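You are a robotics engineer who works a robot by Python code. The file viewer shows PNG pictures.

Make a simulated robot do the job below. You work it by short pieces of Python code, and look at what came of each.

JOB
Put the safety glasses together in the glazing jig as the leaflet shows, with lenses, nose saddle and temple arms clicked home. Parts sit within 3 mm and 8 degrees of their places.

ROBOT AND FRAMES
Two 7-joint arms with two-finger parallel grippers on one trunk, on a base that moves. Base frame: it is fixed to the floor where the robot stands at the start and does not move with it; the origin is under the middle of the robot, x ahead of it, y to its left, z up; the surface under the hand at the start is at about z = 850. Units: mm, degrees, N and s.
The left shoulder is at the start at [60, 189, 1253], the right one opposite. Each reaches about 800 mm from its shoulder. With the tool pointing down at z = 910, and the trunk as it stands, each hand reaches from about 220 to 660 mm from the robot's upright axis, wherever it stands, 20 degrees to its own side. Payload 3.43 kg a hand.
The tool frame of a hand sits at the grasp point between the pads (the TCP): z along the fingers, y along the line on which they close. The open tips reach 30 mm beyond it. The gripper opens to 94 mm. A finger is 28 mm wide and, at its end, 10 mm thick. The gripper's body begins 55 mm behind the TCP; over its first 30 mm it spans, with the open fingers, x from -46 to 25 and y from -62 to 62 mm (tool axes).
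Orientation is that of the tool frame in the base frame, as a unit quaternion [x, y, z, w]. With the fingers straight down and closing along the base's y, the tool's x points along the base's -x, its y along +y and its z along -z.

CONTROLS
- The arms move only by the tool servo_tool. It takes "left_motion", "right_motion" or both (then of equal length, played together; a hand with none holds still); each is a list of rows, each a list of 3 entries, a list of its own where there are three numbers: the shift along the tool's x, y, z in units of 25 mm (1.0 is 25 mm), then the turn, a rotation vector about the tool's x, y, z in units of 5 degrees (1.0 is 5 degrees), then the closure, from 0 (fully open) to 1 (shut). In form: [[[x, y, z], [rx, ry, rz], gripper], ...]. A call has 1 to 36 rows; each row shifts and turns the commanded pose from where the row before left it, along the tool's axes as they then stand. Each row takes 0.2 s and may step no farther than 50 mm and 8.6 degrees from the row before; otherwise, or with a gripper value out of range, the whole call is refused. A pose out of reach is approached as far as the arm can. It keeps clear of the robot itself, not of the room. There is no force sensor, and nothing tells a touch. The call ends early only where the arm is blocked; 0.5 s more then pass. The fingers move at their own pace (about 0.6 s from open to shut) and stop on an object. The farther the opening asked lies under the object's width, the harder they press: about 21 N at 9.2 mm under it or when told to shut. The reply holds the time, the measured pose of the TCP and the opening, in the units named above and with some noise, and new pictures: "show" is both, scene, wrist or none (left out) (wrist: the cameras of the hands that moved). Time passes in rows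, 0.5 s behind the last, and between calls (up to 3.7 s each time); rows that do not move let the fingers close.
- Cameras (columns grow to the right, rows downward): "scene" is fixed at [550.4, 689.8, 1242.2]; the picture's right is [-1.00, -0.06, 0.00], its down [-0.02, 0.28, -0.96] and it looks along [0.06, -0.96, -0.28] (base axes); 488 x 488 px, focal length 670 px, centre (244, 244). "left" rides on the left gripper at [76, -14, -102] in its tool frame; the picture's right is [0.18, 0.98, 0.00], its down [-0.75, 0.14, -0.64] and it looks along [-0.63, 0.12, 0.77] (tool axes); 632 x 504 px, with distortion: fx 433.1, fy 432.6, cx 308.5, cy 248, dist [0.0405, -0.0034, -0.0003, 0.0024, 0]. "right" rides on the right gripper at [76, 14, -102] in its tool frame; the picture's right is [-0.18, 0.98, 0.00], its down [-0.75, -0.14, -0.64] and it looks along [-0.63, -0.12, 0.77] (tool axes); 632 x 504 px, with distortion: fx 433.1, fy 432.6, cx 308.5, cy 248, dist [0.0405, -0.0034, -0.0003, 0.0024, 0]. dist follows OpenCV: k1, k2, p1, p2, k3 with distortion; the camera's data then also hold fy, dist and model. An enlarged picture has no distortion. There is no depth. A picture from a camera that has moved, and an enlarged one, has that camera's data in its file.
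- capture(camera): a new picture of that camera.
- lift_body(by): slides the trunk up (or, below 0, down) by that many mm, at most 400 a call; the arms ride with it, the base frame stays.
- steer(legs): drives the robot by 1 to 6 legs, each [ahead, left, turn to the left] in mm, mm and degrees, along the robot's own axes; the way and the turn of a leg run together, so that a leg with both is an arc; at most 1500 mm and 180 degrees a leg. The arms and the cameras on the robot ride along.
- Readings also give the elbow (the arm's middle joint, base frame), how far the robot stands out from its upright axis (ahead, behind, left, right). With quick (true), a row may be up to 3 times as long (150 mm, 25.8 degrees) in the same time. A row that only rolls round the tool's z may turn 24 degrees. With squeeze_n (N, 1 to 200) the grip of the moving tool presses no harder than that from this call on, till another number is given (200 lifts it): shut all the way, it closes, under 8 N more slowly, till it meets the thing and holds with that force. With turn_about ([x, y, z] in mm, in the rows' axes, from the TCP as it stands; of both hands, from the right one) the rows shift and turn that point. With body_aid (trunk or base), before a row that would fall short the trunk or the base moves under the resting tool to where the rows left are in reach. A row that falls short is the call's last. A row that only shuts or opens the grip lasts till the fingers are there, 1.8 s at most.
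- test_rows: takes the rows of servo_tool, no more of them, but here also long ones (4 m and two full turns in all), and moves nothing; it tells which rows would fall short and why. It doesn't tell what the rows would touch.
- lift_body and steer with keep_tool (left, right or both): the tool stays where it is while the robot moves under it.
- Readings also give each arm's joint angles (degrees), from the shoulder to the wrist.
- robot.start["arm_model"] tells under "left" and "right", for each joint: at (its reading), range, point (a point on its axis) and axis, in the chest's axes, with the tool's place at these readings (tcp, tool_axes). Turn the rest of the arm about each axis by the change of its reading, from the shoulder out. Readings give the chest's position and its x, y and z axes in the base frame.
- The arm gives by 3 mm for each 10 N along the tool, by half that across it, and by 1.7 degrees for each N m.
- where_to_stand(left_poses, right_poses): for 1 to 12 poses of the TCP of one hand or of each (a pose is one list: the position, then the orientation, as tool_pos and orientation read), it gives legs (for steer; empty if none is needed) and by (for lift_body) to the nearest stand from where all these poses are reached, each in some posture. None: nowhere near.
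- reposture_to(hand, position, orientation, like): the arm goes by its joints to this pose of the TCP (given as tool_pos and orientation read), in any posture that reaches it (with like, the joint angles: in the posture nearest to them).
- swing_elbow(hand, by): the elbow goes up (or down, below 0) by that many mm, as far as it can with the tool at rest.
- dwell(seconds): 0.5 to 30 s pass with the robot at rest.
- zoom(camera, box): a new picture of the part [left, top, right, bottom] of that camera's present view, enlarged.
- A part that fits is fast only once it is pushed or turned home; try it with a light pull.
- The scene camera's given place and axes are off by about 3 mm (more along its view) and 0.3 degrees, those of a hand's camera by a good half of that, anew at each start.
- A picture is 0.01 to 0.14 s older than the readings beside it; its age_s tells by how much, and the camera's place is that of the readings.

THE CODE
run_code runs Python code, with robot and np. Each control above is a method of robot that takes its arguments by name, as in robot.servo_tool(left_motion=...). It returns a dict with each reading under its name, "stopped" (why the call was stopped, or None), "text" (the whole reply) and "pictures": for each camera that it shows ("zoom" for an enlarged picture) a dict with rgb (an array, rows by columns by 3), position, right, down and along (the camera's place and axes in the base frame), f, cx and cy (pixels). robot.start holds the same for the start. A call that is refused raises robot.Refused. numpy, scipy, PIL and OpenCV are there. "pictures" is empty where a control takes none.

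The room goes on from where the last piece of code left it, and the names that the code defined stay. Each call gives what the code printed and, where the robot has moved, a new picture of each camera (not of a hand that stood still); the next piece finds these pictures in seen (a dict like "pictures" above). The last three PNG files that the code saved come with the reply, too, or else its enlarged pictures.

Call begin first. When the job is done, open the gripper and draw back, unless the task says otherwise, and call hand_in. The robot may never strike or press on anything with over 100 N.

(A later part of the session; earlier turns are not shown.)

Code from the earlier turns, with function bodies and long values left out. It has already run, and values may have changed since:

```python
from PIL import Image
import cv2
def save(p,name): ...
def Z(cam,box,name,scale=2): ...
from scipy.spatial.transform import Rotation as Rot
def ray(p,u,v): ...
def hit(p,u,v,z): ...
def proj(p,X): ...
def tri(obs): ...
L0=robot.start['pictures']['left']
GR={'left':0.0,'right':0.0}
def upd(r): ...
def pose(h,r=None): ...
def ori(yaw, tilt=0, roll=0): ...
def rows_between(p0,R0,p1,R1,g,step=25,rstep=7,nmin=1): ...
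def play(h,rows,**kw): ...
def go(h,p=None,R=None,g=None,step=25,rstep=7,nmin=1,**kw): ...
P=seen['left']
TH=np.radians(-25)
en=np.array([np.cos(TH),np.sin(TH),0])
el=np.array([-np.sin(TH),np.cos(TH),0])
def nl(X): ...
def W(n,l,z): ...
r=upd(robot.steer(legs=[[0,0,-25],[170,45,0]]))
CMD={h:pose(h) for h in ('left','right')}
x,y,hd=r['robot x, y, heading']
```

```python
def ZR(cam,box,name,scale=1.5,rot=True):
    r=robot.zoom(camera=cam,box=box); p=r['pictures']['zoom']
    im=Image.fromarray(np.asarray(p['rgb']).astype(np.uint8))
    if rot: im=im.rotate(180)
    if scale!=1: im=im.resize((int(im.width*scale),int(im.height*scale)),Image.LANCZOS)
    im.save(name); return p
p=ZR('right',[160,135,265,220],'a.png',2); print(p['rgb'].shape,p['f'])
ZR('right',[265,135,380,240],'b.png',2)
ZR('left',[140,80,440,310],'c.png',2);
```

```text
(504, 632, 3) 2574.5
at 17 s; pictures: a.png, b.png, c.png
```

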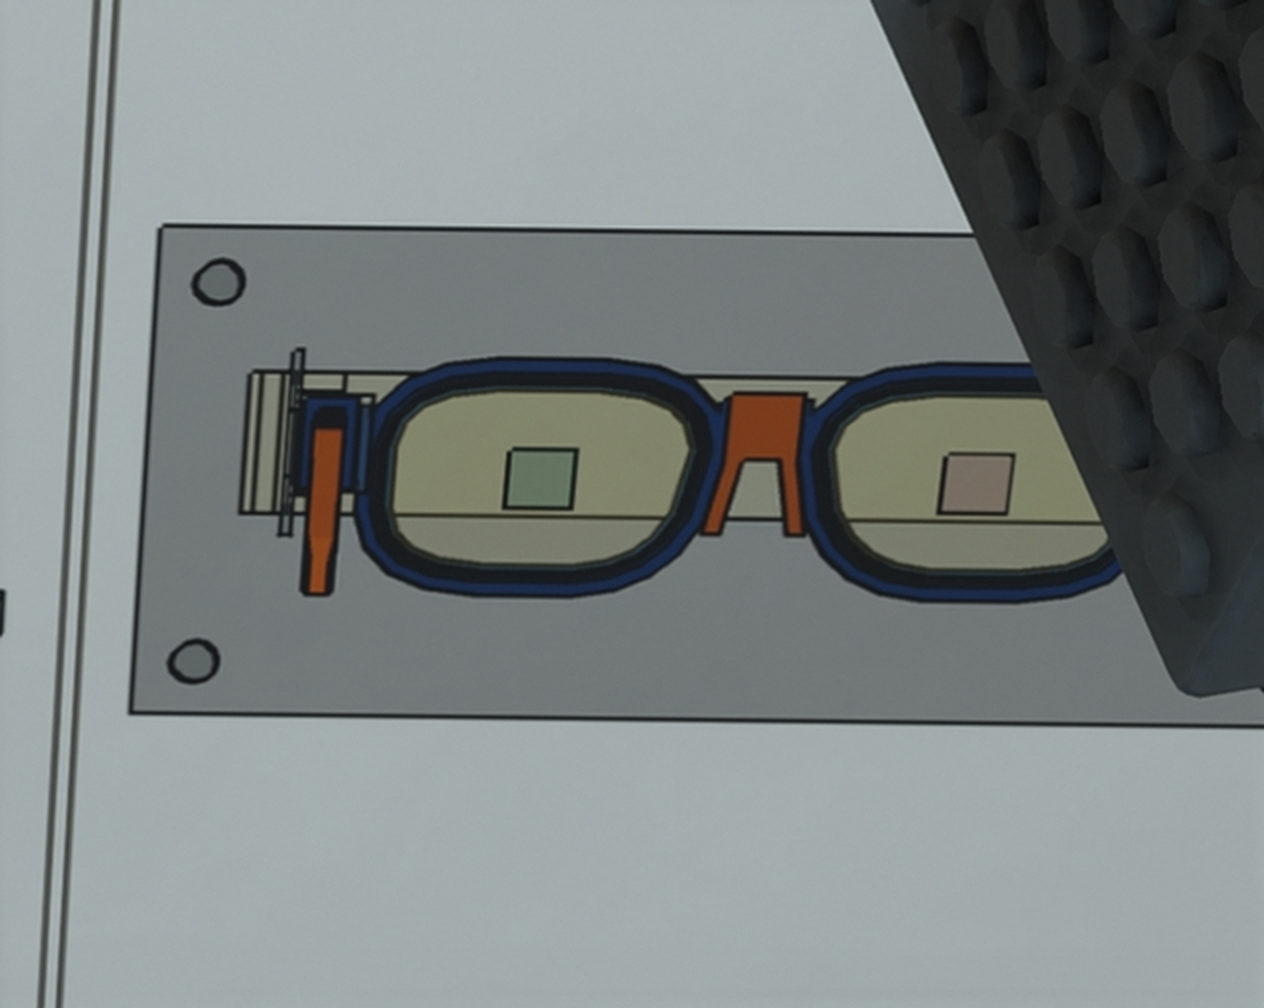

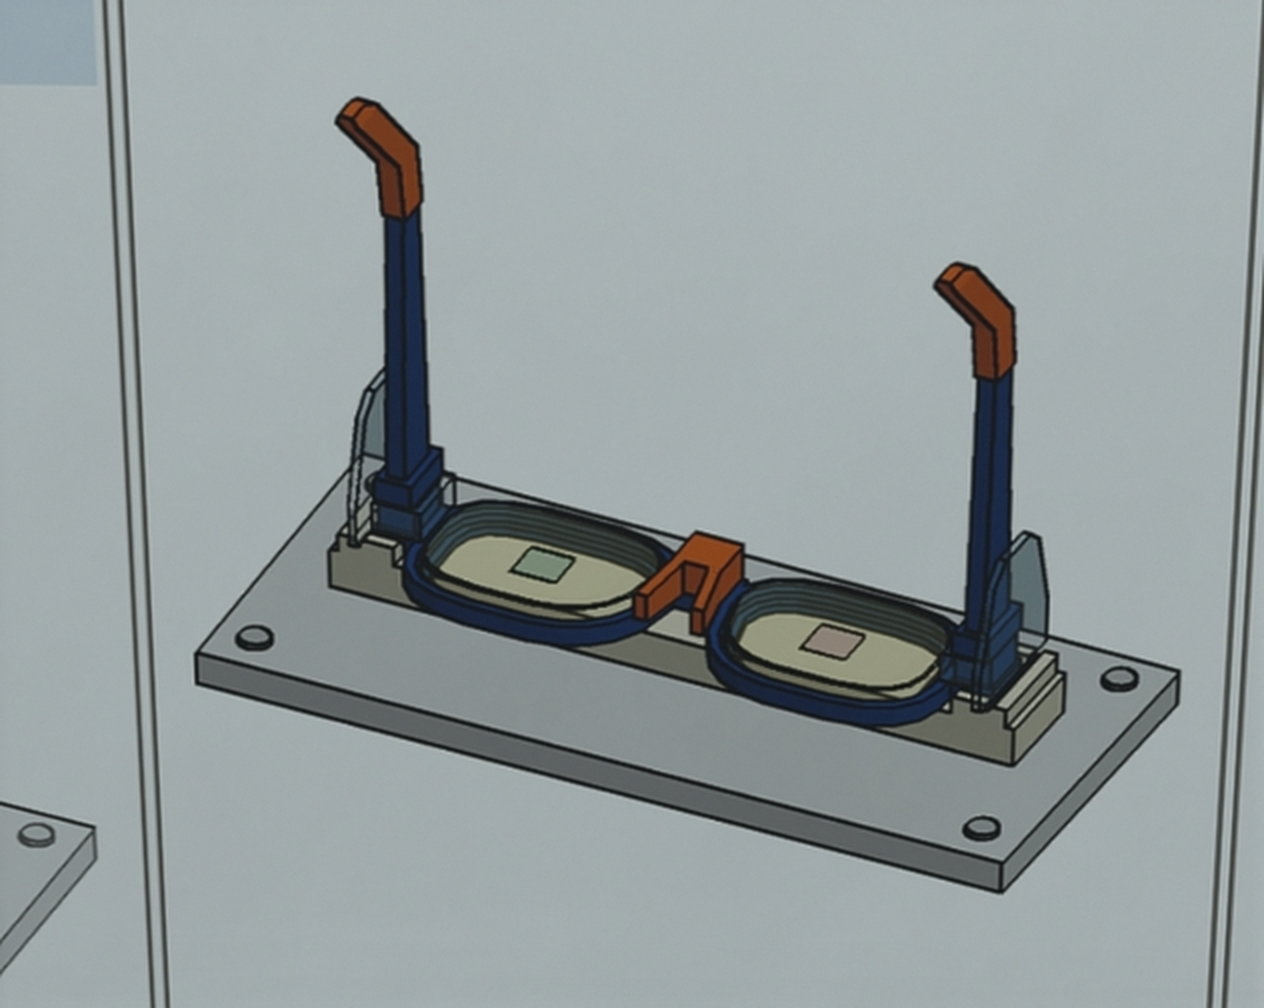

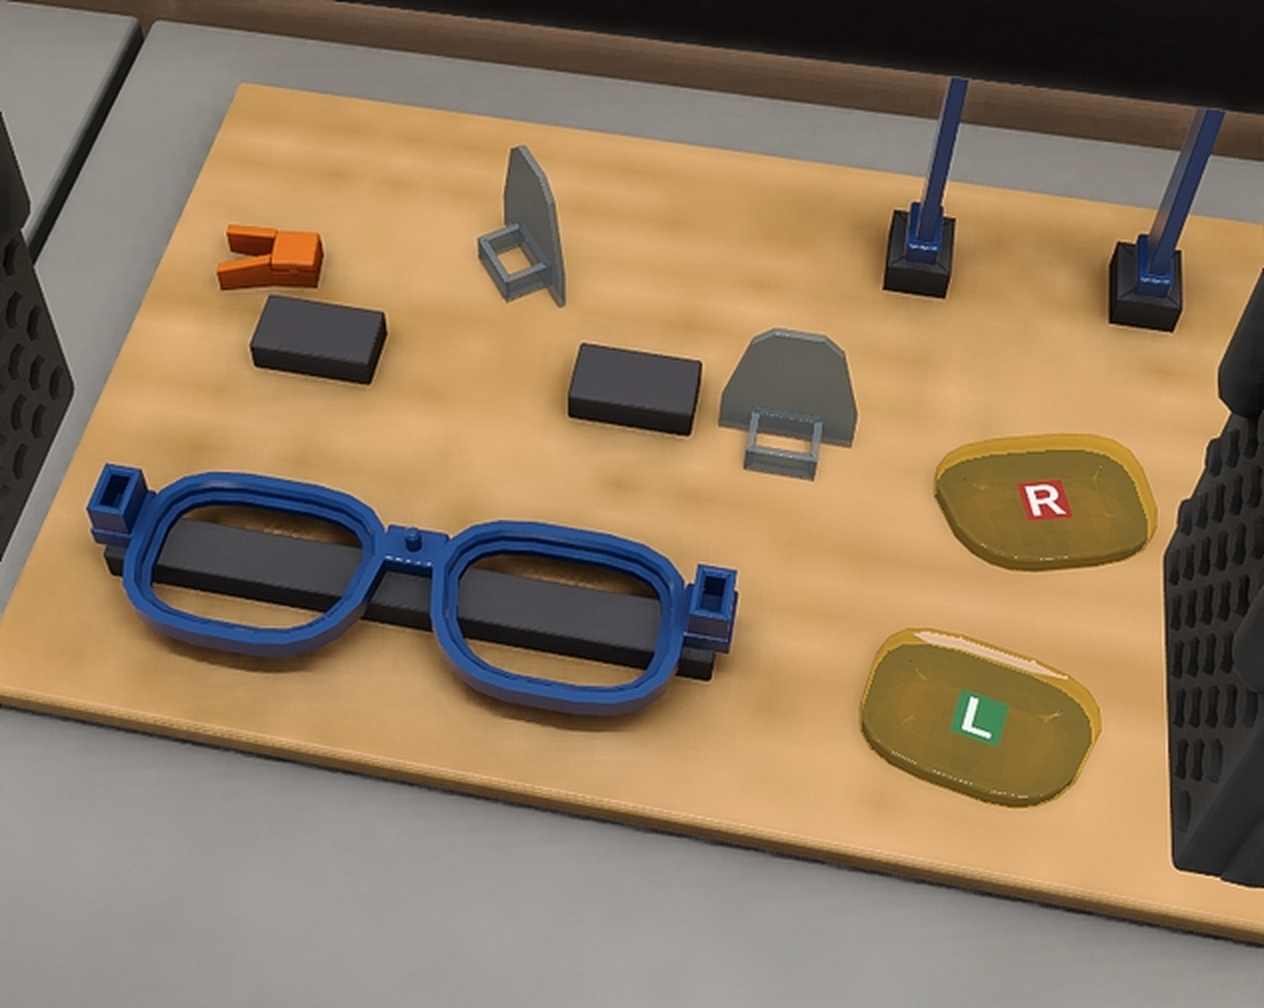

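```python
from PIL import ImageDraw
def O(psi=0,tilt=0,roll=0): return ori(-25+psi,tilt,roll)
def goW(h,n,l,z,R=None,**kw): return go(h,W(n,l,z),R,**kw)
PICS={}
def zoomat(cam,X,size,key=None):
    # X in (n,l,z); size in mm across
    c=robot.capture(camera=cam)['pictures'][cam]
    Xb=W(*X); u,v=proj(c,Xb)[0]
    d=np.linalg.norm(Xb-c['position']); H,Wd=c['rgb'].shape[:2]
    hw=min(max(size/2*c['f']/d,Wd/14),Wd/2-1); hh=hw*H/Wd
    u=np.clip(u,hw,Wd-hw); v=np.clip(v,hh,H-hh)
    p=robot.zoom(camera=cam,box=[int(u-hw),int(v-hh),int(u+hw),int(v+hh)])['pictures']['zoom']
    p=dict(p); p['cam']=cam
    if cam!='scene': p['tool']=pose(cam)
    if key: PICS[key]=p
    return p
def ortho(p,n0,l0,z,hn,hl,s=8,grid=10,name=None,marks=()):
    # top view: up = +n, left = +l
    Hh=int(2*hn*s);Ww=int(2*hl*s)
    jj,ii=np.meshgrid(np.arange(Ww),np.arange(Hh))
    N=n0+hn-(ii+.5)/s; L=l0+hl-(jj+.5)/s
    X=N[...,None]*en+L[...,None]*el+np.array([0,0,z])
    uv=proj(p,X.reshape(-1,3)).reshape(Hh,Ww,2).astype(np.float32)
    im=cv2.remap(np.asarray(p['rgb']).astype(np.uint8),uv[...,0]-.5,uv[...,1]-.5,cv2.INTER_CUBIC)
    im=Image.fromarray(im)
    if grid:
        d=ImageDraw.Draw(im,'RGBA')
        for n in np.arange(np.ceil((n0-hn)/grid)*grid,n0+hn,grid):
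            y=(n0+hn-n)*s; d.line([(0,y),(Ww,y)],fill=(255,0,255,70)); d.text((2,y),'%d'%n,fill=(255,0,0,255))
        for l in np.arange(np.ceil((l0-hl)/grid)*grid,l0+hl,grid):
            x=(l0+hl-l)*s; d.line([(x,0),(x,Hh)],fill=(255,0,255,70)); d.text((x+2,2),'%d'%l,fill=(255,0,0,255))
    if name: im.save(name)
    return im
def show(p,name,scale=2,rot=False,lines=(),pts=(),gamma=1.0):
    a=np.asarray(p['rgb']).astype(np.float32)
    if gamma!=1: a=255*(a/255)**gamma
    im=Image.fromarray(a.astype(np.uint8)); im=im.resize((int(im.width*scale),int(im.height*scale)),Image.LANCZOS)
    d=ImageDraw.Draw(im)
    for ln in lines:
        uv=proj(p,[W(*x) for x in ln])*scale; d.line([tuple(x) for x in uv],fill=(255,0,255),width=1)
    for x in pts:
        u,v=proj(p,W(*x))[0]*scale; d.ellipse([u-3,v-3,u+3,v+3],outline=(255,0,0))
    if rot: im=im.rotate(180)
    im.save(name); return im
print({k:v for k,v in p.items() if k!='rgb'})
print([repr(float(x)) for x in seen['left']['right']],seen['left']['dist'].tolist())
A=zoomat('left',(640,300,875),190,'fr1')
r=goW('left',640,290,1030,O(0,-12))
B=zoomat('left',(640,300,875),190,'fr2')
show(A,'a.png');show(B,'b.png')
ortho(B,640,290,876,50,100,s=6,name='c.png');
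```

```text
{'position': array([ 209.2, -308.1, 1242.5]), 'right': array([0.58, 0.81, 0.  ]), 'down': array([ 0.62, -0.45,  0.64]), 'along': array([ 0.52, -0.37, -0.77]), 'f': 2574.5, 'cx': 885.3, 'cy': 670.3, 'age_s': 0.104}
['0.2551', '0.9669', '0.0024'] [0.0405, -0.0034, -0.0003, 0.0024, 0.0]
left at [ 703.9   -7.4 1027.5] err [ 1.3   0.25 -2.5 ] rot err [0.23 0.29 0.02] w 94.0
at 19 s; pictures: scene, left, a.png, b.png, c.png
```

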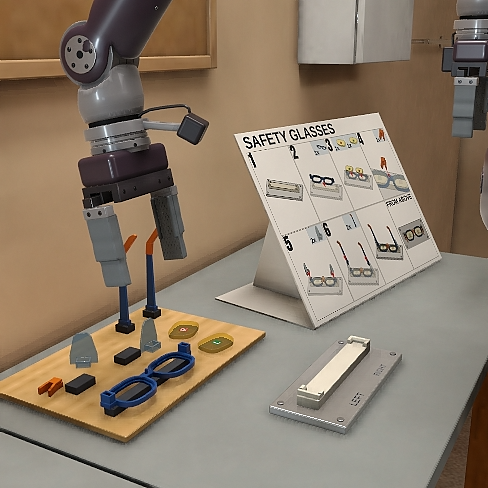

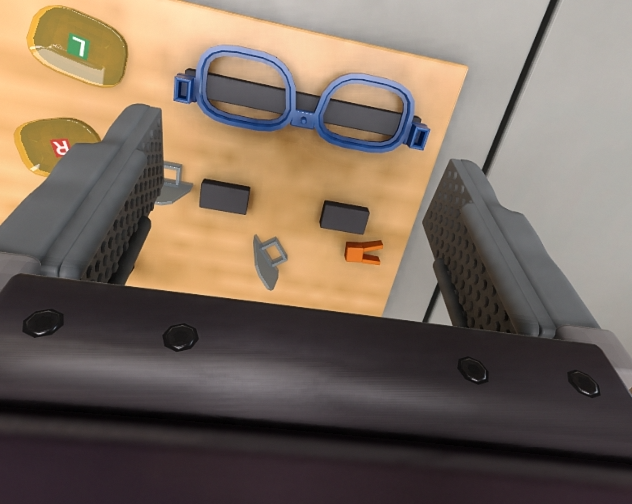

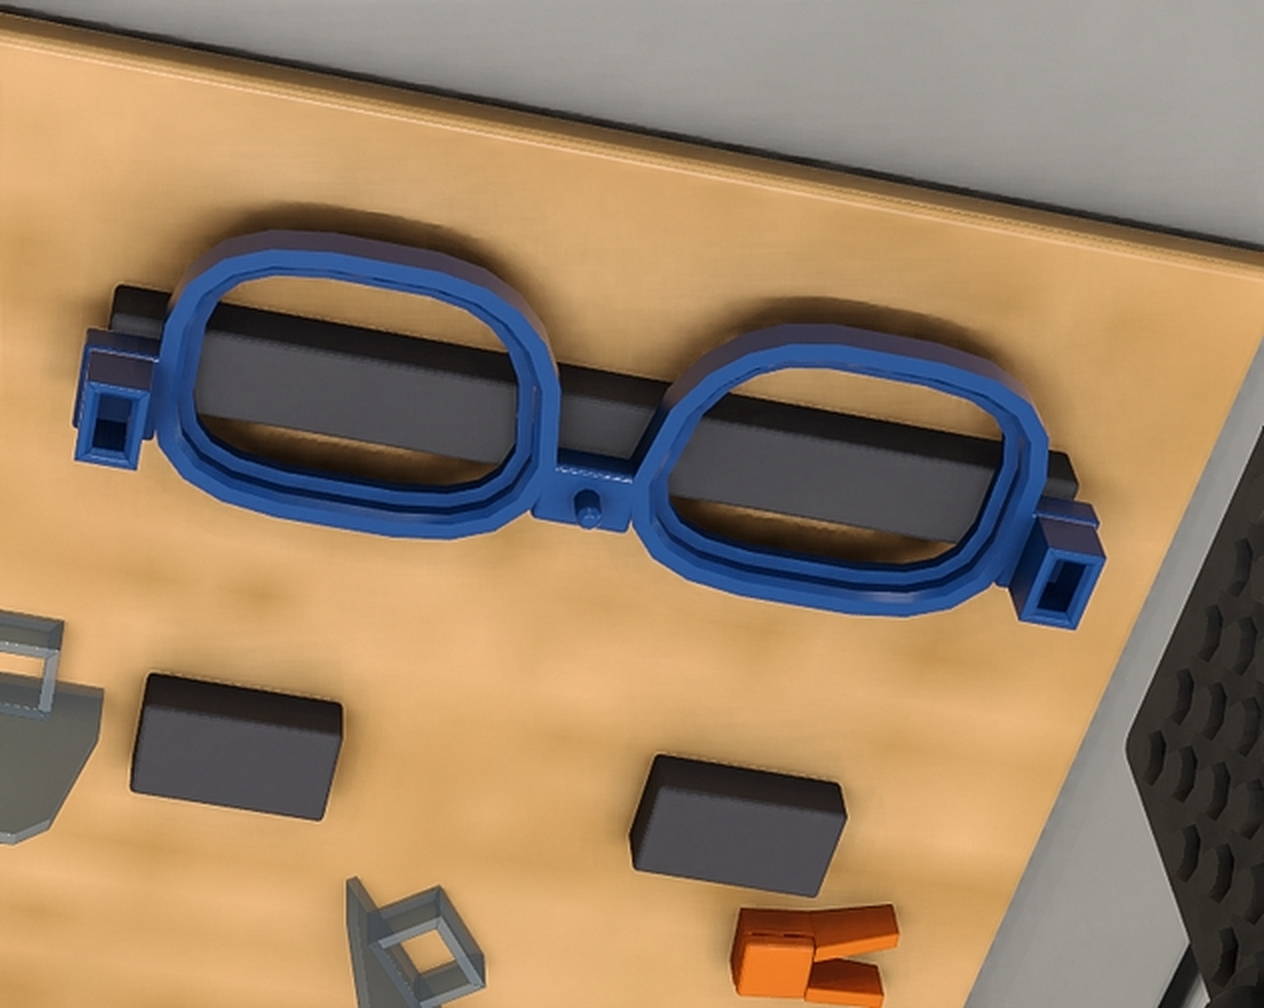

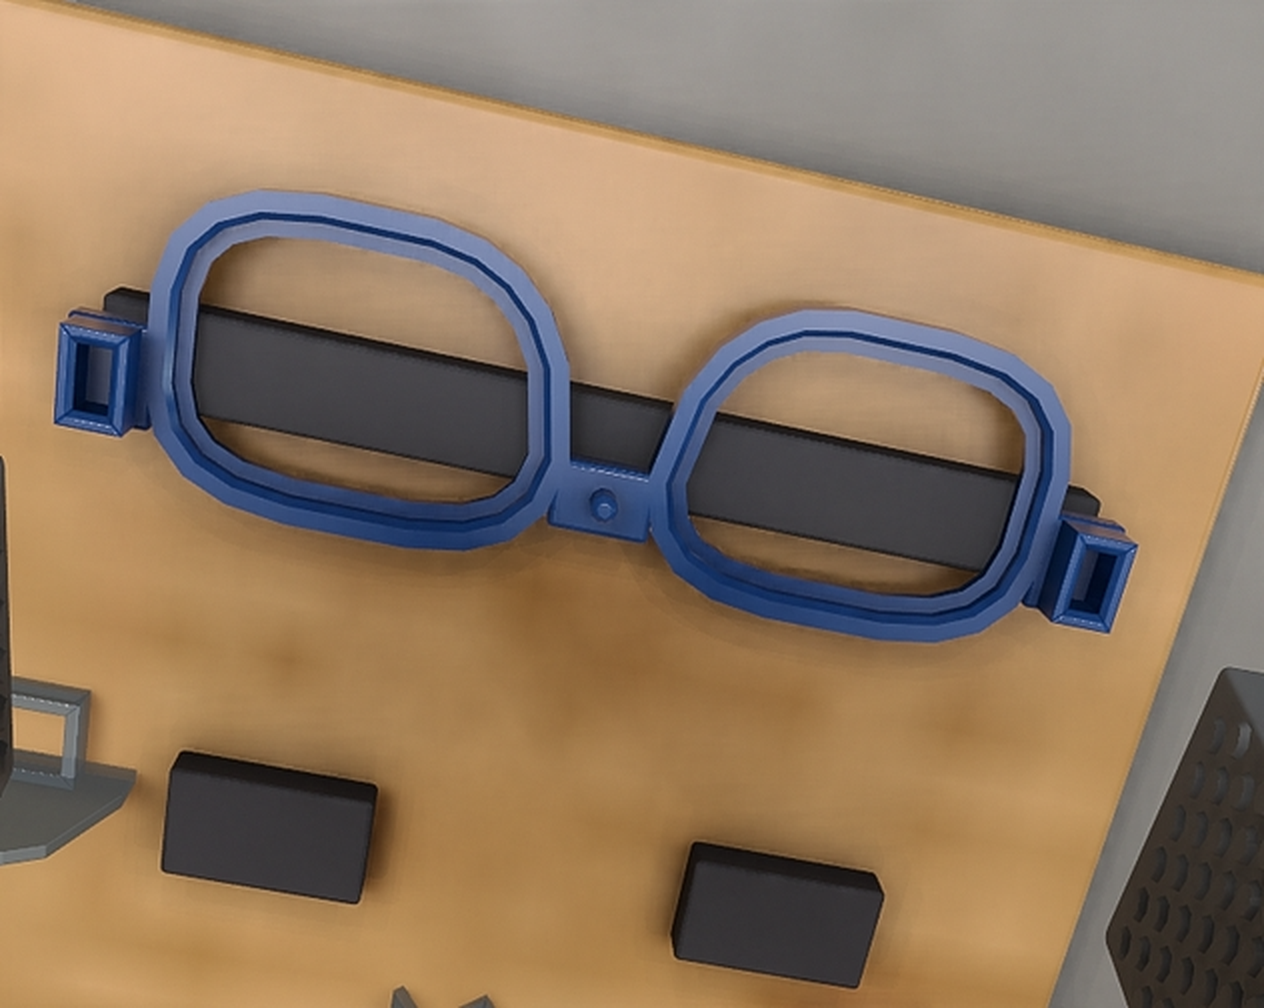

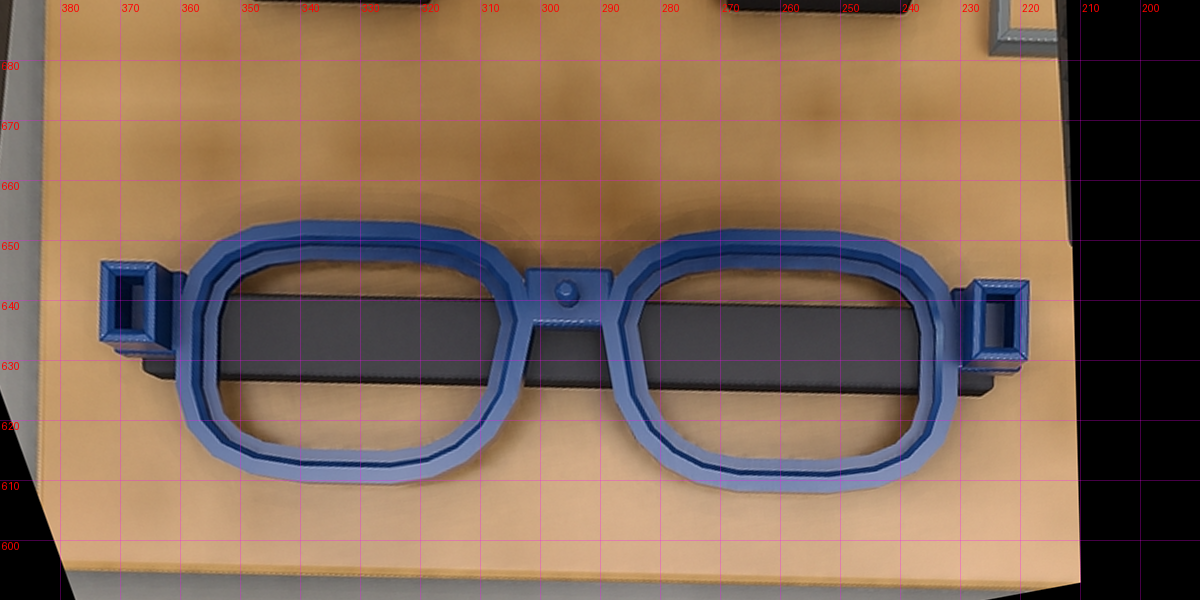

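```python
r=goW('left',450,170,1000,O(0,-5))
B=zoomat('left',(452,167,870),220,'jig1')
ortho(B,452,167,858,55,110,s=5.5,name='a.png')
show(B,'b.png',rot=True)
print(r['left_joint angles'],r['left_elbow'])
```

```text
left at [ 480.9  -36.6 1000.6] err [ 1.22 -0.49  0.6 ] rot err [0.22 0.12 0.12] w 94.0
[-14.5, 15.6, 37.7, 122.1, 7.3, 9.6, 7.5] [454.9, -7.5, 1470.3]
at 22 s; pictures: scene, left, a.png, b.png
```

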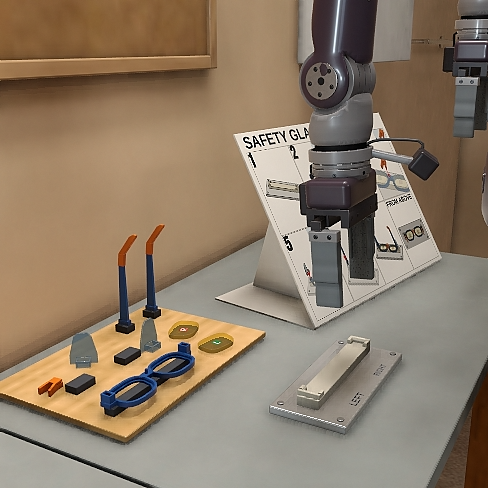

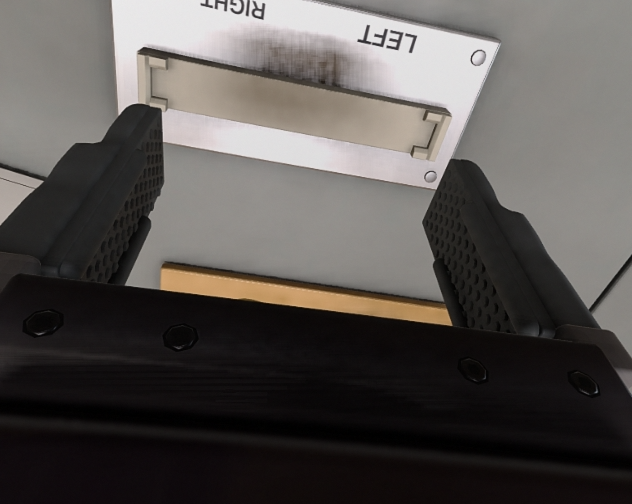

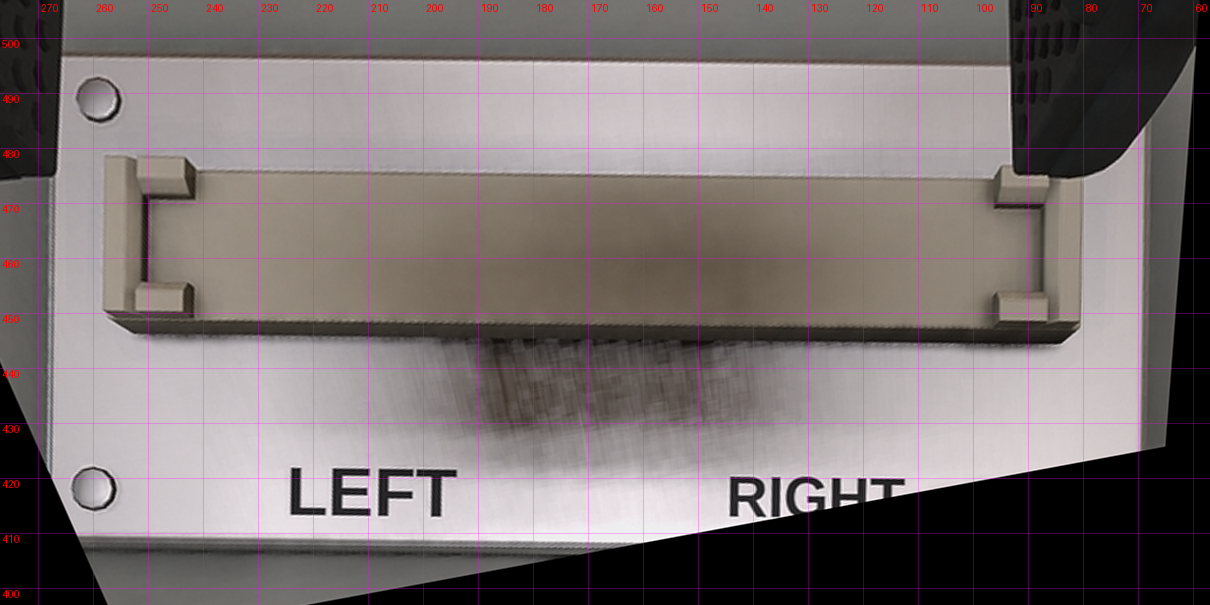

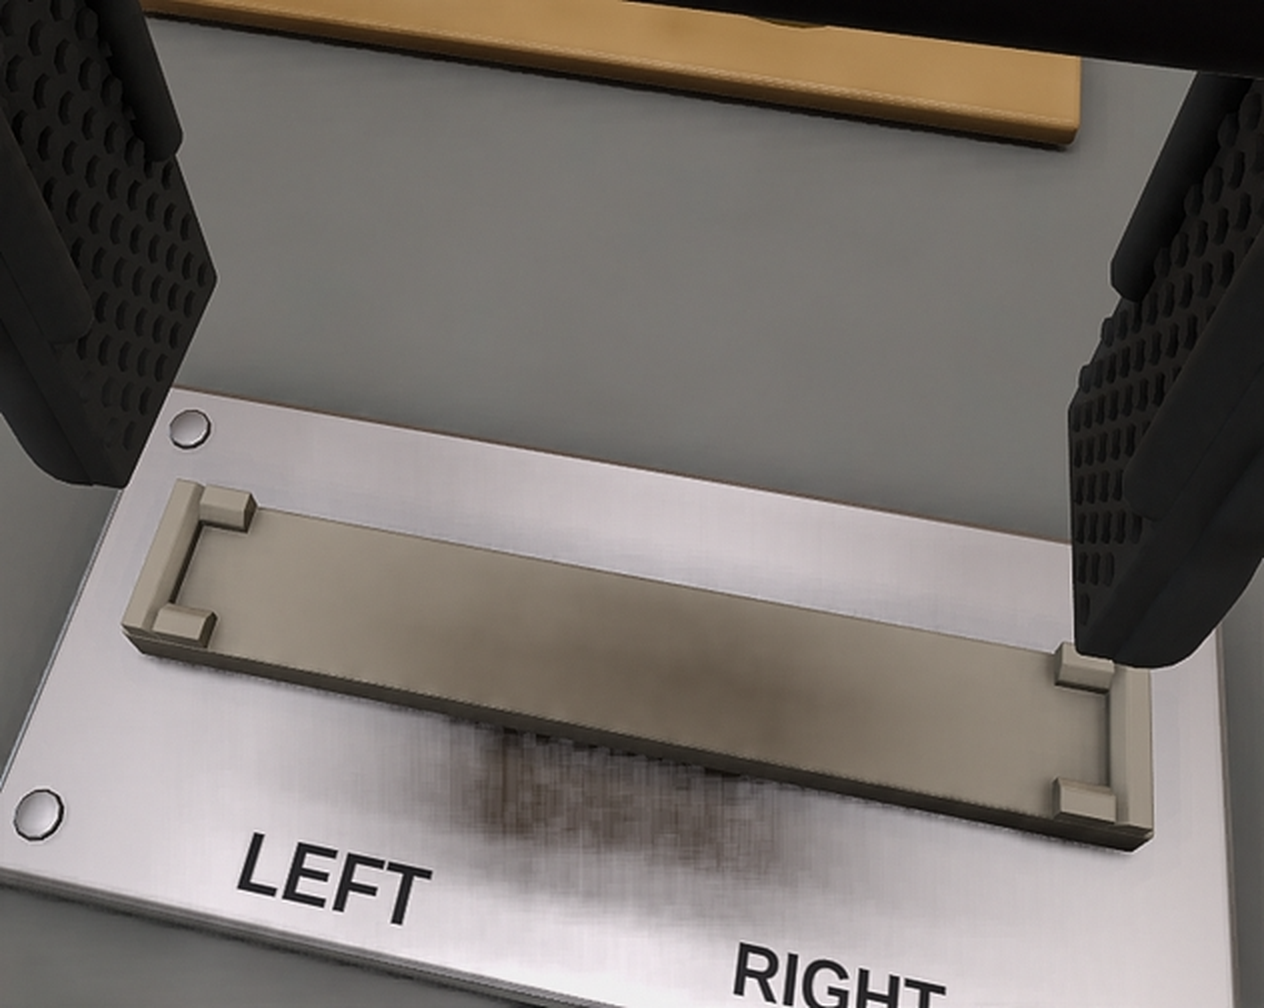

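```python
# nominal camera-in-tool
def camT(p): return np.array(p['position'],float),Rot.from_matrix(np.stack([p['right'],p['down'],p['along']],1))
NOM={}
for h,s in (('left',1),('right',-1)):
    c,Rc=camT(seen['left']) if h=='left' else camT(robot.capture(camera='right')['pictures']['right'])
    pt,Rt=pose(h)
    NOM[h]=(Rt.inv().apply(c-pt),Rt.inv()*Rc)
    print(NOM[h][0],NOM[h][1].as_matrix().T.round(4).tolist())
def lookpose(h,X,R,dist,uv=(300,170)):
    t,Rc=NOM[h]; d=np.array([(uv[0]-308.5)/433,(uv[1]-248)/433,1]); d/=np.linalg.norm(d)
    return W(*X)-R.apply(t+Rc.apply(d)*dist)
FE={'LEFT':(417.5,209,858),'RIGHT':(416,128,858)}
views=[(0,0,260,(300,150)),(0,-20,230,(300,170)),(0,12,300,(300,220)),(-45,0,260,(300,150)),(-90,0,270,(300,160)),(-120,-10,270,(300,160)),(45,0,260,(300,150)),(90,0,270,(300,160)),(0,0,380,(300,60))]
for psi,t,d,uv in views:
    R=O(psi,t); p=lookpose('left',(417,170,858),R,d,uv)
    rows=rows_between(*CMD['left'],p,R,0,step=150,rstep=20)
    print(psi,t,nl(p),robot.test_rows(left_motion=rows)['text'][:150])
```

```text
[  75.74  -12.81 -101.39] [[0.1814, 0.9834, 0.0018], [-0.7531, 0.1401, -0.6428], [-0.6324, 0.1152, 0.766]]
[  77.     15.25 -103.21] [[-0.1806, 0.9836, -0.001], [-0.7534, -0.139, -0.6427], [-0.6323, -0.1153, 0.7661]]
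0 0 [374.72 166.53 987.71] left hand would fall short: row 1 (row 1: the arm would meet the robot's body; short by 54.0 mm and 3.0 degrees; the last pose is in reach with the tr
0 -20 [415.36 166.81 963.07] every row is in reach
0 12 [289.98 156.81 974.47] left hand would fall short: row 1, 2 (row 1: the arm would meet the robot's body; short by 60.0 mm and 6.0 degrees; no clear posture reaches the last 
-45 0 [384.65 197.44 987.71] left hand would fall short: row 2, 3 (row 2: the arm would meet the robot's body; short by 22.0 mm and 14.0 degrees; the last pose is in reach with th
-90 0 [411.96 222.   993.81] every row is in reach
-120 -10 [ 426.45  196.45 1000.78] every row is in reach
45 0 [389.56 137.65 987.71] left hand would fall short: row 2, 3 (row 2: the arm would meet the robot's body; short by 4.0 mm and 3.0 degrees; the last pose is in reach with the 
90 0 [422.04 118.   993.81] every row is in reach
0 0 [ 385.06  170.58 1120.83] every row is in reach
at 22 s; pictures: scene
```

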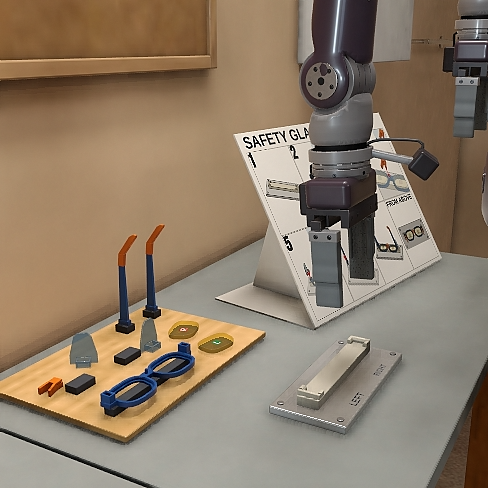

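```python
def ok(h,p,R):
    rows=rows_between(*CMD[h],p,R,GR[h],step=60,rstep=15)
    t=robot.test_rows(**{h+'_motion':rows})['text']
    if 'every row is in reach' not in t: print(t); return False
    return True
CAL=[]
def calview(h,feats):
    c=robot.capture(camera=h)['pictures'][h]; c=dict(c); c['tool']=pose(h)
    d={'full':c,'z':{},'h':h}
    for k in feats:
        u,v=proj(c,W(*FE[k]))[0]
        if 30<u<600 and 15<v<290: d['z'][k]=zoomat(h,FE[k],60)
    pt,Rt=pose(h); cc,Rc=camT(c)
    print('  cam in tool',Rt.inv().apply(cc-pt),list(d['z']))
    CAL.append(d)
views=[(0,-20,250,(300,150)),(0,0,380,(300,60)),(-45,-12,280,(300,120)),(-90,0,270,(300,160)),(-130,-10,280,(300,160)),(-90,-20,260,(300,160)),(0,-28,280,(300,160)),(45,-12,280,(300,120)),(90,0,290,(300,160)),(60,-20,270,(300,160))]
for psi,t,d,uv in views:
    R=O(psi,t); p=lookpose('left',(417,170,858),R,d,uv)
    if ok('left',p,R):
        r=go('left',p,R); upd(robot.dwell(seconds=0.7)); calview('left',['LEFT','RIGHT'])
ims=[ortho(z,FE[k][0],FE[k][1],858,10,22,s=5,grid=0) for d in CAL for k,z in d['z'].items()]
def sheet(ims,name,cols=4):
    w=max(i.width for i in ims);h=max(i.height for i in ims); rws=(len(ims)+cols-1)//cols
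    S=Image.new('RGB',(w*cols,h*rws))
    for i,m in enumerate(ims): S.paste(m,((i%cols)*w,(i//cols)*h))
    S.save(name)
sheet(ims,'a.png')
```

```text
left at [456.5 -27.4 984.6] err [ 2.62 -0.18  0.16] rot err [-0.08 -0.17  0.14] w 94.0
  cam in tool [  77.61  -13.88 -101.08] ['LEFT', 'RIGHT']
left at [ 422.1   -8.8 1119. ] err [ 1.03 -0.66 -1.83] rot err [0.16 0.2  0.04] w 94.0
  cam in tool [  76.84  -14.31 -103.44] ['LEFT', 'RIGHT']
left at [ 448.5  -21.2 1016.5] err [ 1.18 -0.46 -0.7 ] rot err [0.42 0.19 0.  ] w 94.0
  cam in tool [  76.27  -13.13 -101.75] ['LEFT', 'RIGHT']
left at [467.7  26.7 994.2] err [ 0.51 -0.4   0.39] rot err [-0.16  0.04 -0.16] w 94.0
  cam in tool [  77.32  -14.34 -100.99] ['LEFT', 'RIGHT']
left at [ 475.9   -3.9 1010.6] err [0.65 0.09 0.35] rot err [ 0.02  0.02 -0.08] w 94.0
  cam in tool [  76.58  -14.07 -101.54] ['LEFT', 'RIGHT']
left at [446.5 -19.2 992.2] err [ 0.28  0.22 -1.33] rot err [0.33 0.26 0.09] w 94.0
  cam in tool [  76.64  -14.12 -103.06] ['LEFT', 'RIGHT']
left at [ 464.3  -35.9 1011.1] err [ 0.81 -1.06 -1.21] rot err [ 0.01 -0.04  0.24] w 94.0
  cam in tool [  76.49  -10.97 -103.57] ['LEFT', 'RIGHT']
left at [ 449.5  -25.4 1016.8] err [ 1.14 -0.78 -0.4 ] rot err [ 0.31 -0.05  0.47] w 94.0
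  cam in tool [  76.29  -13.65 -101.66] ['LEFT', 'RIGHT']
left at [ 431.6  -81.4 1010.2] err [ 2.04 -0.84 -1.18] rot err [0.   0.   0.19] w 94.0
  cam in tool [  75.54  -14.37 -101.11] ['LEFT', 'RIGHT']
left at [ 452.4  -27.8 1002.6] err [ 1.72 -0.13 -0.81] rot err [-0.28  0.08 -0.2 ] w 94.0
  cam in tool [  75.58  -13.03 -101.94] ['LEFT', 'RIGHT']
at 47 s; pictures: scene, left, a.png
```

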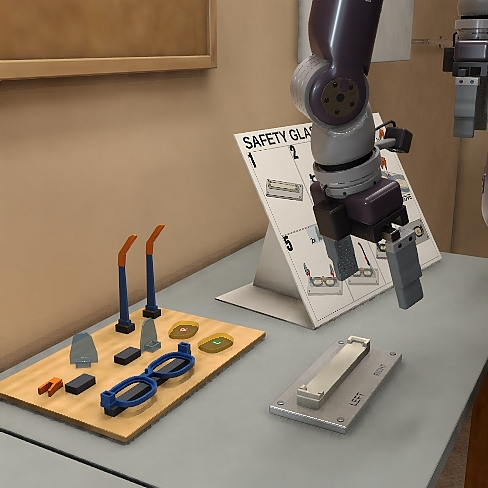

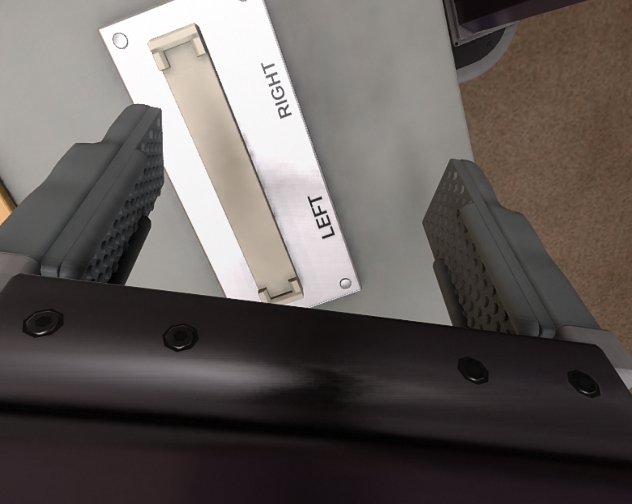

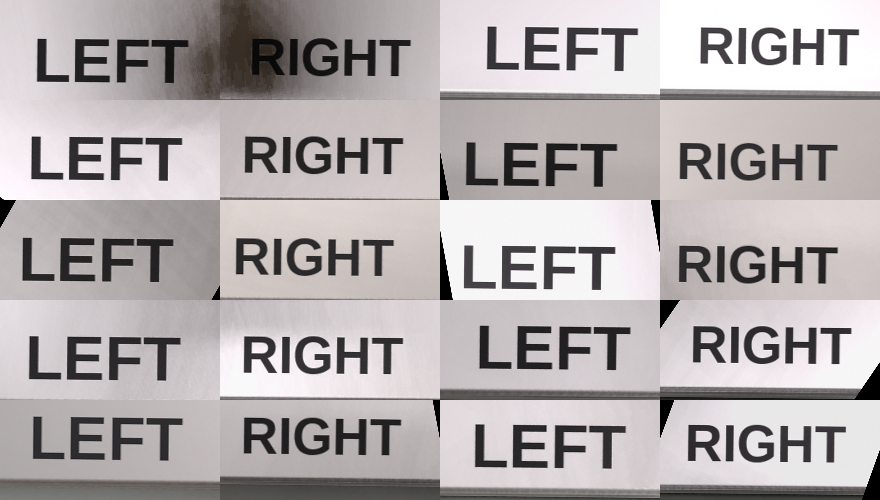

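```python
for i in range(4):
    c=robot.capture(camera='left')['pictures']['left']; print(c['position'].tolist(),c['along'].tolist())
for i in range(3):
    r=upd(robot.dwell(seconds=0.5)); c=robot.capture(camera='left')['pictures']['left']; print(r['left_tool_pos'],r['left_orientation'],c['position'].tolist(),c['along'].tolist(),r['chest position'])
for d in CAL:
    print(d['full']['position'],[z['position'] for z in d['z'].values()])
```

```text
[430.1, -59.3, 1124.2] [0.2047, 0.2862, -0.9361]
[430.1, -59.3, 1124.2] [0.2047, 0.2862, -0.9361]
[430.1, -59.3, 1124.2] [0.2047, 0.2862, -0.9361]
[430.1, -59.3, 1124.2] [0.2047, 0.2862, -0.9361]
[452.3, -28.1, 1002.5] [-0.296, 0.939, -0.053, -0.166] [430.1, -59.4, 1124.2] [0.2047, 0.2862, -0.9361] [172.7, -33.6, 1250.4]
[452.3, -28.1, 1002.5] [-0.296, 0.939, -0.053, -0.166] [430.1, -59.4, 1124.2] [0.2047, 0.2862, -0.9361] [172.7, -33.6, 1250.4]
[452.3, -28.2, 1002.5] [-0.296, 0.939, -0.053, -0.166] [430.1, -59.4, 1124.2] [0.2047, 0.2862, -0.9361] [172.7, -33.6, 1250.4]
[ 415.4  -23.7 1106.1] [array([ 415.4,  -23.7, 1106.1]), array([ 415.4,  -23.7, 1106.1])]
[ 347.9   11.1 1222.8] [array([ 347.9,   11.1, 1222.8]), array([ 347.9,   11.1, 1222.8])]
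[ 417.8   24.  1132.6] [array([ 417.8,   24. , 1132.6]), array([ 417.8,   24. , 1132.6])]
[ 487.3  102.4 1095.6] [array([ 487.3,  102.4, 1095.6]), array([ 487.3,  102.4, 1095.6])]
[ 522.2   33.2 1123.8] [array([ 522.2,   33.2, 1123.8]), array([ 522.2,   33.2, 1123.8])]
[ 449.7   19.6 1115.5] [array([ 449.7,   19.6, 1115.5]), array([ 449.7,   19.6, 1115.5])]
[ 442.3  -37.9 1138.3] [array([ 442.3,  -37.9, 1138.3]), array([ 442.3,  -37.9, 1138.3])]
[ 404.5  -57.4 1132. ] [array([ 404.5,  -57.4, 1132. ]), array([ 404.5,  -57.4, 1132. ])]
[ 412.7 -156.1 1111.2] [array([ 412.7, -156.1, 1111.2]), array([ 412.7, -156.1, 1111.2])]
[ 430.1  -59.3 1124.2] [array([ 430.1,  -59.3, 1124.2]), array([ 430.1,  -59.3, 1124.2])]
at 49 s; pictures: scene
```

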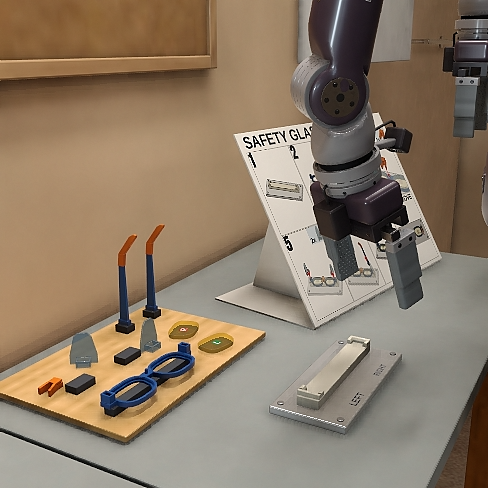

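```python
from scipy.optimize import least_squares
def gray(im):
    a=np.asarray(im.convert('L')).astype(np.float32)
    bg=cv2.GaussianBlur(cv2.dilate(a,np.ones((35,35))),(0,0),8)
    return np.clip(1-a/(bg+1),0,1)
S_=10
TEMPL={}
def locate(z,k,ref=None):
    n0,l0,z0=FE[k]
    g=gray(ortho(z,n0,l0,z0,10,22,s=S_,grid=0))
    T=TEMPL[k]
    m=cv2.matchTemplate(g,T,cv2.TM_CCOEFF_NORMED); _,sc,_,(x,y)=cv2.minMaxLoc(m)
    M=np.array([[1,0,x],[0,1,y]],np.float32)
    try: cc,M=cv2.findTransformECC(T,g,M,cv2.MOTION_AFFINE,(3,100,1e-6),None,5)
    except Exception as e: cc=-1
    c=M@np.array([T.shape[1]/2,T.shape[0]/2,1])
    X=(n0+10-c[1]/S_,l0+22-c[0]/S_,z0)
    return proj(z,W(*X))[0],cc,X
for k in FE:
    g=gray(ortho(CAL[2]['z'][k],*FE[k],10,22,s=S_,grid=0))
    ys,xs=np.where(g[20:-20,10:-10]>0.5); TEMPL[k]=g[ys.min()+20-10:ys.max()+20+10,xs.min()+10-10:xs.max()+10+10].copy()
OBS=[]
for i,d in enumerate(CAL):
    for k,z in d['z'].items():
        uv,cc,X=locate(z,k); OBS.append((i,k,z,uv)); print(i,k,round(cc,3),np.array(X))
def corr(p,x):
    q=dict(p); c,Rc=camT(p); R2=Rc*Rot.from_rotvec(x[3:6],degrees=True); M=R2.as_matrix()
    q['position']=c+Rc.apply(x[:3]); q['right'],q['down'],q['along']=M[:,0],M[:,1],M[:,2]; return q
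def res(x):
    out=[]
    for i,k,z,uv in OBS:
        X=W(*(x[6:9] if k=='LEFT' else x[9:12])); q=corr(z,x)
        out+=list((proj(q,X)[0]-uv)/z['f']*np.linalg.norm(X-q['position']))
    return np.array(out+list(x[:3]/2*0.1)+list(x[3:6]/0.2*0.1))
sol=least_squares(res,np.r_[np.zeros(6),FE['LEFT'],FE['RIGHT']])
print(sol.x); print(res(sol.x)[:-6].reshape(-1,4))
```

```text
0 LEFT 0.995 [415.4  208.51 858.  ]
0 RIGHT 0.971 [414.6  127.81 858.  ]
1 LEFT 0.999 [417.81 206.55 858.  ]
1 RIGHT 0.999 [416.78 126.11 858.  ]
2 LEFT 1.0 [415.85 209.7  858.  ]
2 RIGHT 1.0 [415.   129.25 858.  ]
3 LEFT 0.999 [414.65 210.72 858.  ]
3 RIGHT 0.997 [413.69 130.3  858.  ]
4 LEFT 0.999 [415.59 211.45 858.  ]
4 RIGHT 0.999 [414.64 131.08 858.  ]
5 LEFT 0.999 [414.04 211.13 858.  ]
5 RIGHT 0.999 [413.13 130.38 858.  ]
6 LEFT 0.999 [415.89 210.08 858.  ]
6 RIGHT 0.998 [415.01 129.37 858.  ]
7 LEFT 0.999 [417.99 208.05 858.  ]
7 RIGHT 0.999 [417.03 127.62 858.  ]
8 LEFT 0.997 [419.85 209.48 858.  ]
8 RIGHT 0.999 [418.77 129.56 858.  ]
9 LEFT 0.999 [418.27 208.96 858.  ]
9 RIGHT 0.999 [417.33 128.65 858.  ]
[ -0.44   3.34  -0.01   0.41   0.32   0.79 417.26 210.38 859.4  415.55 130.09 859.26]
[[-0.1   0.47  0.31  0.54]
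 [ 0.3  -0.13  0.46  0.01]
 [-1.09 -0.54 -1.08 -0.44]
 [ 0.44 -0.1   0.23  0.13]
 [-0.25 -0.61 -0.23 -0.49]
 [ 1.02 -0.    1.09 -0.23]
 [-1.67 -0.22 -1.46 -0.07]
 [ 0.09  0.42  0.21  0.58]
 [ 0.72  0.96  0.9   0.24]
 [ 0.12 -0.15 -0.02 -0.33]]
at 49 s; pictures: none, as the robot has not moved
```

```python
TN={'left':np.array([76.3,-13.6,-101.9]),'right':np.array([76.3,13.6,-101.9])}
def blend(p,w,h='left'):
    q=dict(p); c,Rc=camT(p); Rt=Rc*NOM[h][1].inv()
    q['position']=(1-w)*c+w*(p['tool'][0]+Rt.apply(TN[h])); return q
for w in (0,0.3,0.5,0.7,1.0):
    def res(x):
        out=[]
        for i,k,z,uv in OBS:
            X=W(*(x[6:9] if k=='LEFT' else x[9:12])); q=corr(blend(z,w),x)
            out+=list((proj(q,X)[0]-uv)/z['f']*np.linalg.norm(X-q['position']))
        return np.array(out+list(x[:3]/2*0.3)+list(x[3:6]/0.2*0.3))
    sol=least_squares(res,np.r_[np.zeros(6),FE['LEFT'],FE['RIGHT']])
    print(w,sol.x,np.sqrt(np.mean(res(sol.x)[:-6]**2)))
print(res(sol.x)[:-6].reshape(-1,4))
for d in CAL:
    c,Rc=camT(d['full']); print((d['full']['tool'][1].inv()*Rc*NOM['left'][1].inv()).as_rotvec(degrees=True))
```

```text
0 [ -0.4    2.86  -0.99   0.26   0.38   0.55 417.11 210.45 859.61 415.73 129.95 859.51] 0.621538881903614
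0.3 [  0.08   2.69  -1.43   0.19   0.33   0.39 417.09 210.21 860.33 415.88 129.8  860.3 ] 0.4359365788546992
0.5 [  0.41   2.58  -1.72   0.13   0.3    0.28 417.08 210.06 860.82 415.98 129.7  860.83] 0.3434200630561563
0.7 [  0.75   2.47  -2.     0.09   0.27   0.17 417.06 209.9  861.31 416.08 129.6  861.36] 0.30469423506689014
1.0 [  1.28   2.31  -2.41   0.01   0.21   0.01 417.05 209.65 862.04 416.23 129.46 862.15] 0.37859054144234483
[[-0.6  -0.92 -0.37 -0.96]
 [ 0.28 -0.28 -0.05 -0.2 ]
 [-0.29  0.46 -0.24  0.38]
 [-0.06 -0.13 -0.05 -0.27]
 [-0.14 -0.34 -0.12 -0.31]
 [ 0.54  0.59  0.51  0.61]
 [ 0.65  0.21  0.47  0.19]
 [-0.12  0.03 -0.08  0.19]
 [-0.18  0.38 -0.26  0.29]
 [ 0.11  0.11  0.05  0.05]]
[-0.22  0.04 -0.05]
[-0.08  0.01  0.06]
[-0.24  0.01 -0.2 ]
[-0.03  0.1  -0.31]
[-0.03  0.05 -0.18]
[ 0.03  0.07 -0.17]
[ 0.01  0.15 -0.21]
[-0.13  0.05 -0.11]
[-0.03  0.24 -0.19]
[-0.09 -0.06 -0.16]
at 49 s; pictures: none, as the robot has not moved
```

```python
XC={'left':np.array([0.75,2.47,-2.0,0.09,0.27,0.17]),'right':np.zeros(6)}
r=goW('left',500,230,1000,O(0,0))
FT=[]
for g in (0,0.5,0.85):
    r=go('left',g=g,nmin=4); w=r['left_width']
    c=dict(robot.capture(camera='left')['pictures']['left']); cc,Rc=camT(c); Rt=Rc*NOM['left'][1].inv(); pt=cc-Rt.apply(TN['left'])
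    ims=[]
    for s in (-1,1):
        X=pt+Rt.apply([0,s*w/2,28]); z=zoomat('left',nl(X),48)
        q=corr(z,XC['left'])
        ln=[nl(pt+Rt.apply(a)) for a in ([14,s*w/2,15],[14,s*w/2,30],[-14,s*w/2,30],[-14,s*w/2,15])]
        ims.append(show(q,'t.png',scale=1,lines=[ln],gamma=0.6)); FT.append((s,w,z,pt,Rt))
    sheet(ims,'f%d.png'%(g*100),2)
import os; os.remove('t.png')
```

```text
left at [552.1  -3.4 998.9] err [ 1.74 -0.54 -1.1 ] rot err [-0.06  0.25  0.18] w 94.0
left at [552.6  -3.5 999. ] err [ 2.24 -0.64 -1.  ] rot err [-0.06  0.25  0.29] w 94.0
left at [552.5  -3.2 998.8] err [ 2.14 -0.34 -1.2 ] rot err [-0.04  0.36  0.29] w 47.4
left at [552.1  -3.8 998.9] err [ 1.74 -0.94 -1.1 ] rot err [ 0.09 -0.14  0.29] w 14.2
at 55 s; pictures: scene, left, f0.png, f50.png, f85.png
```

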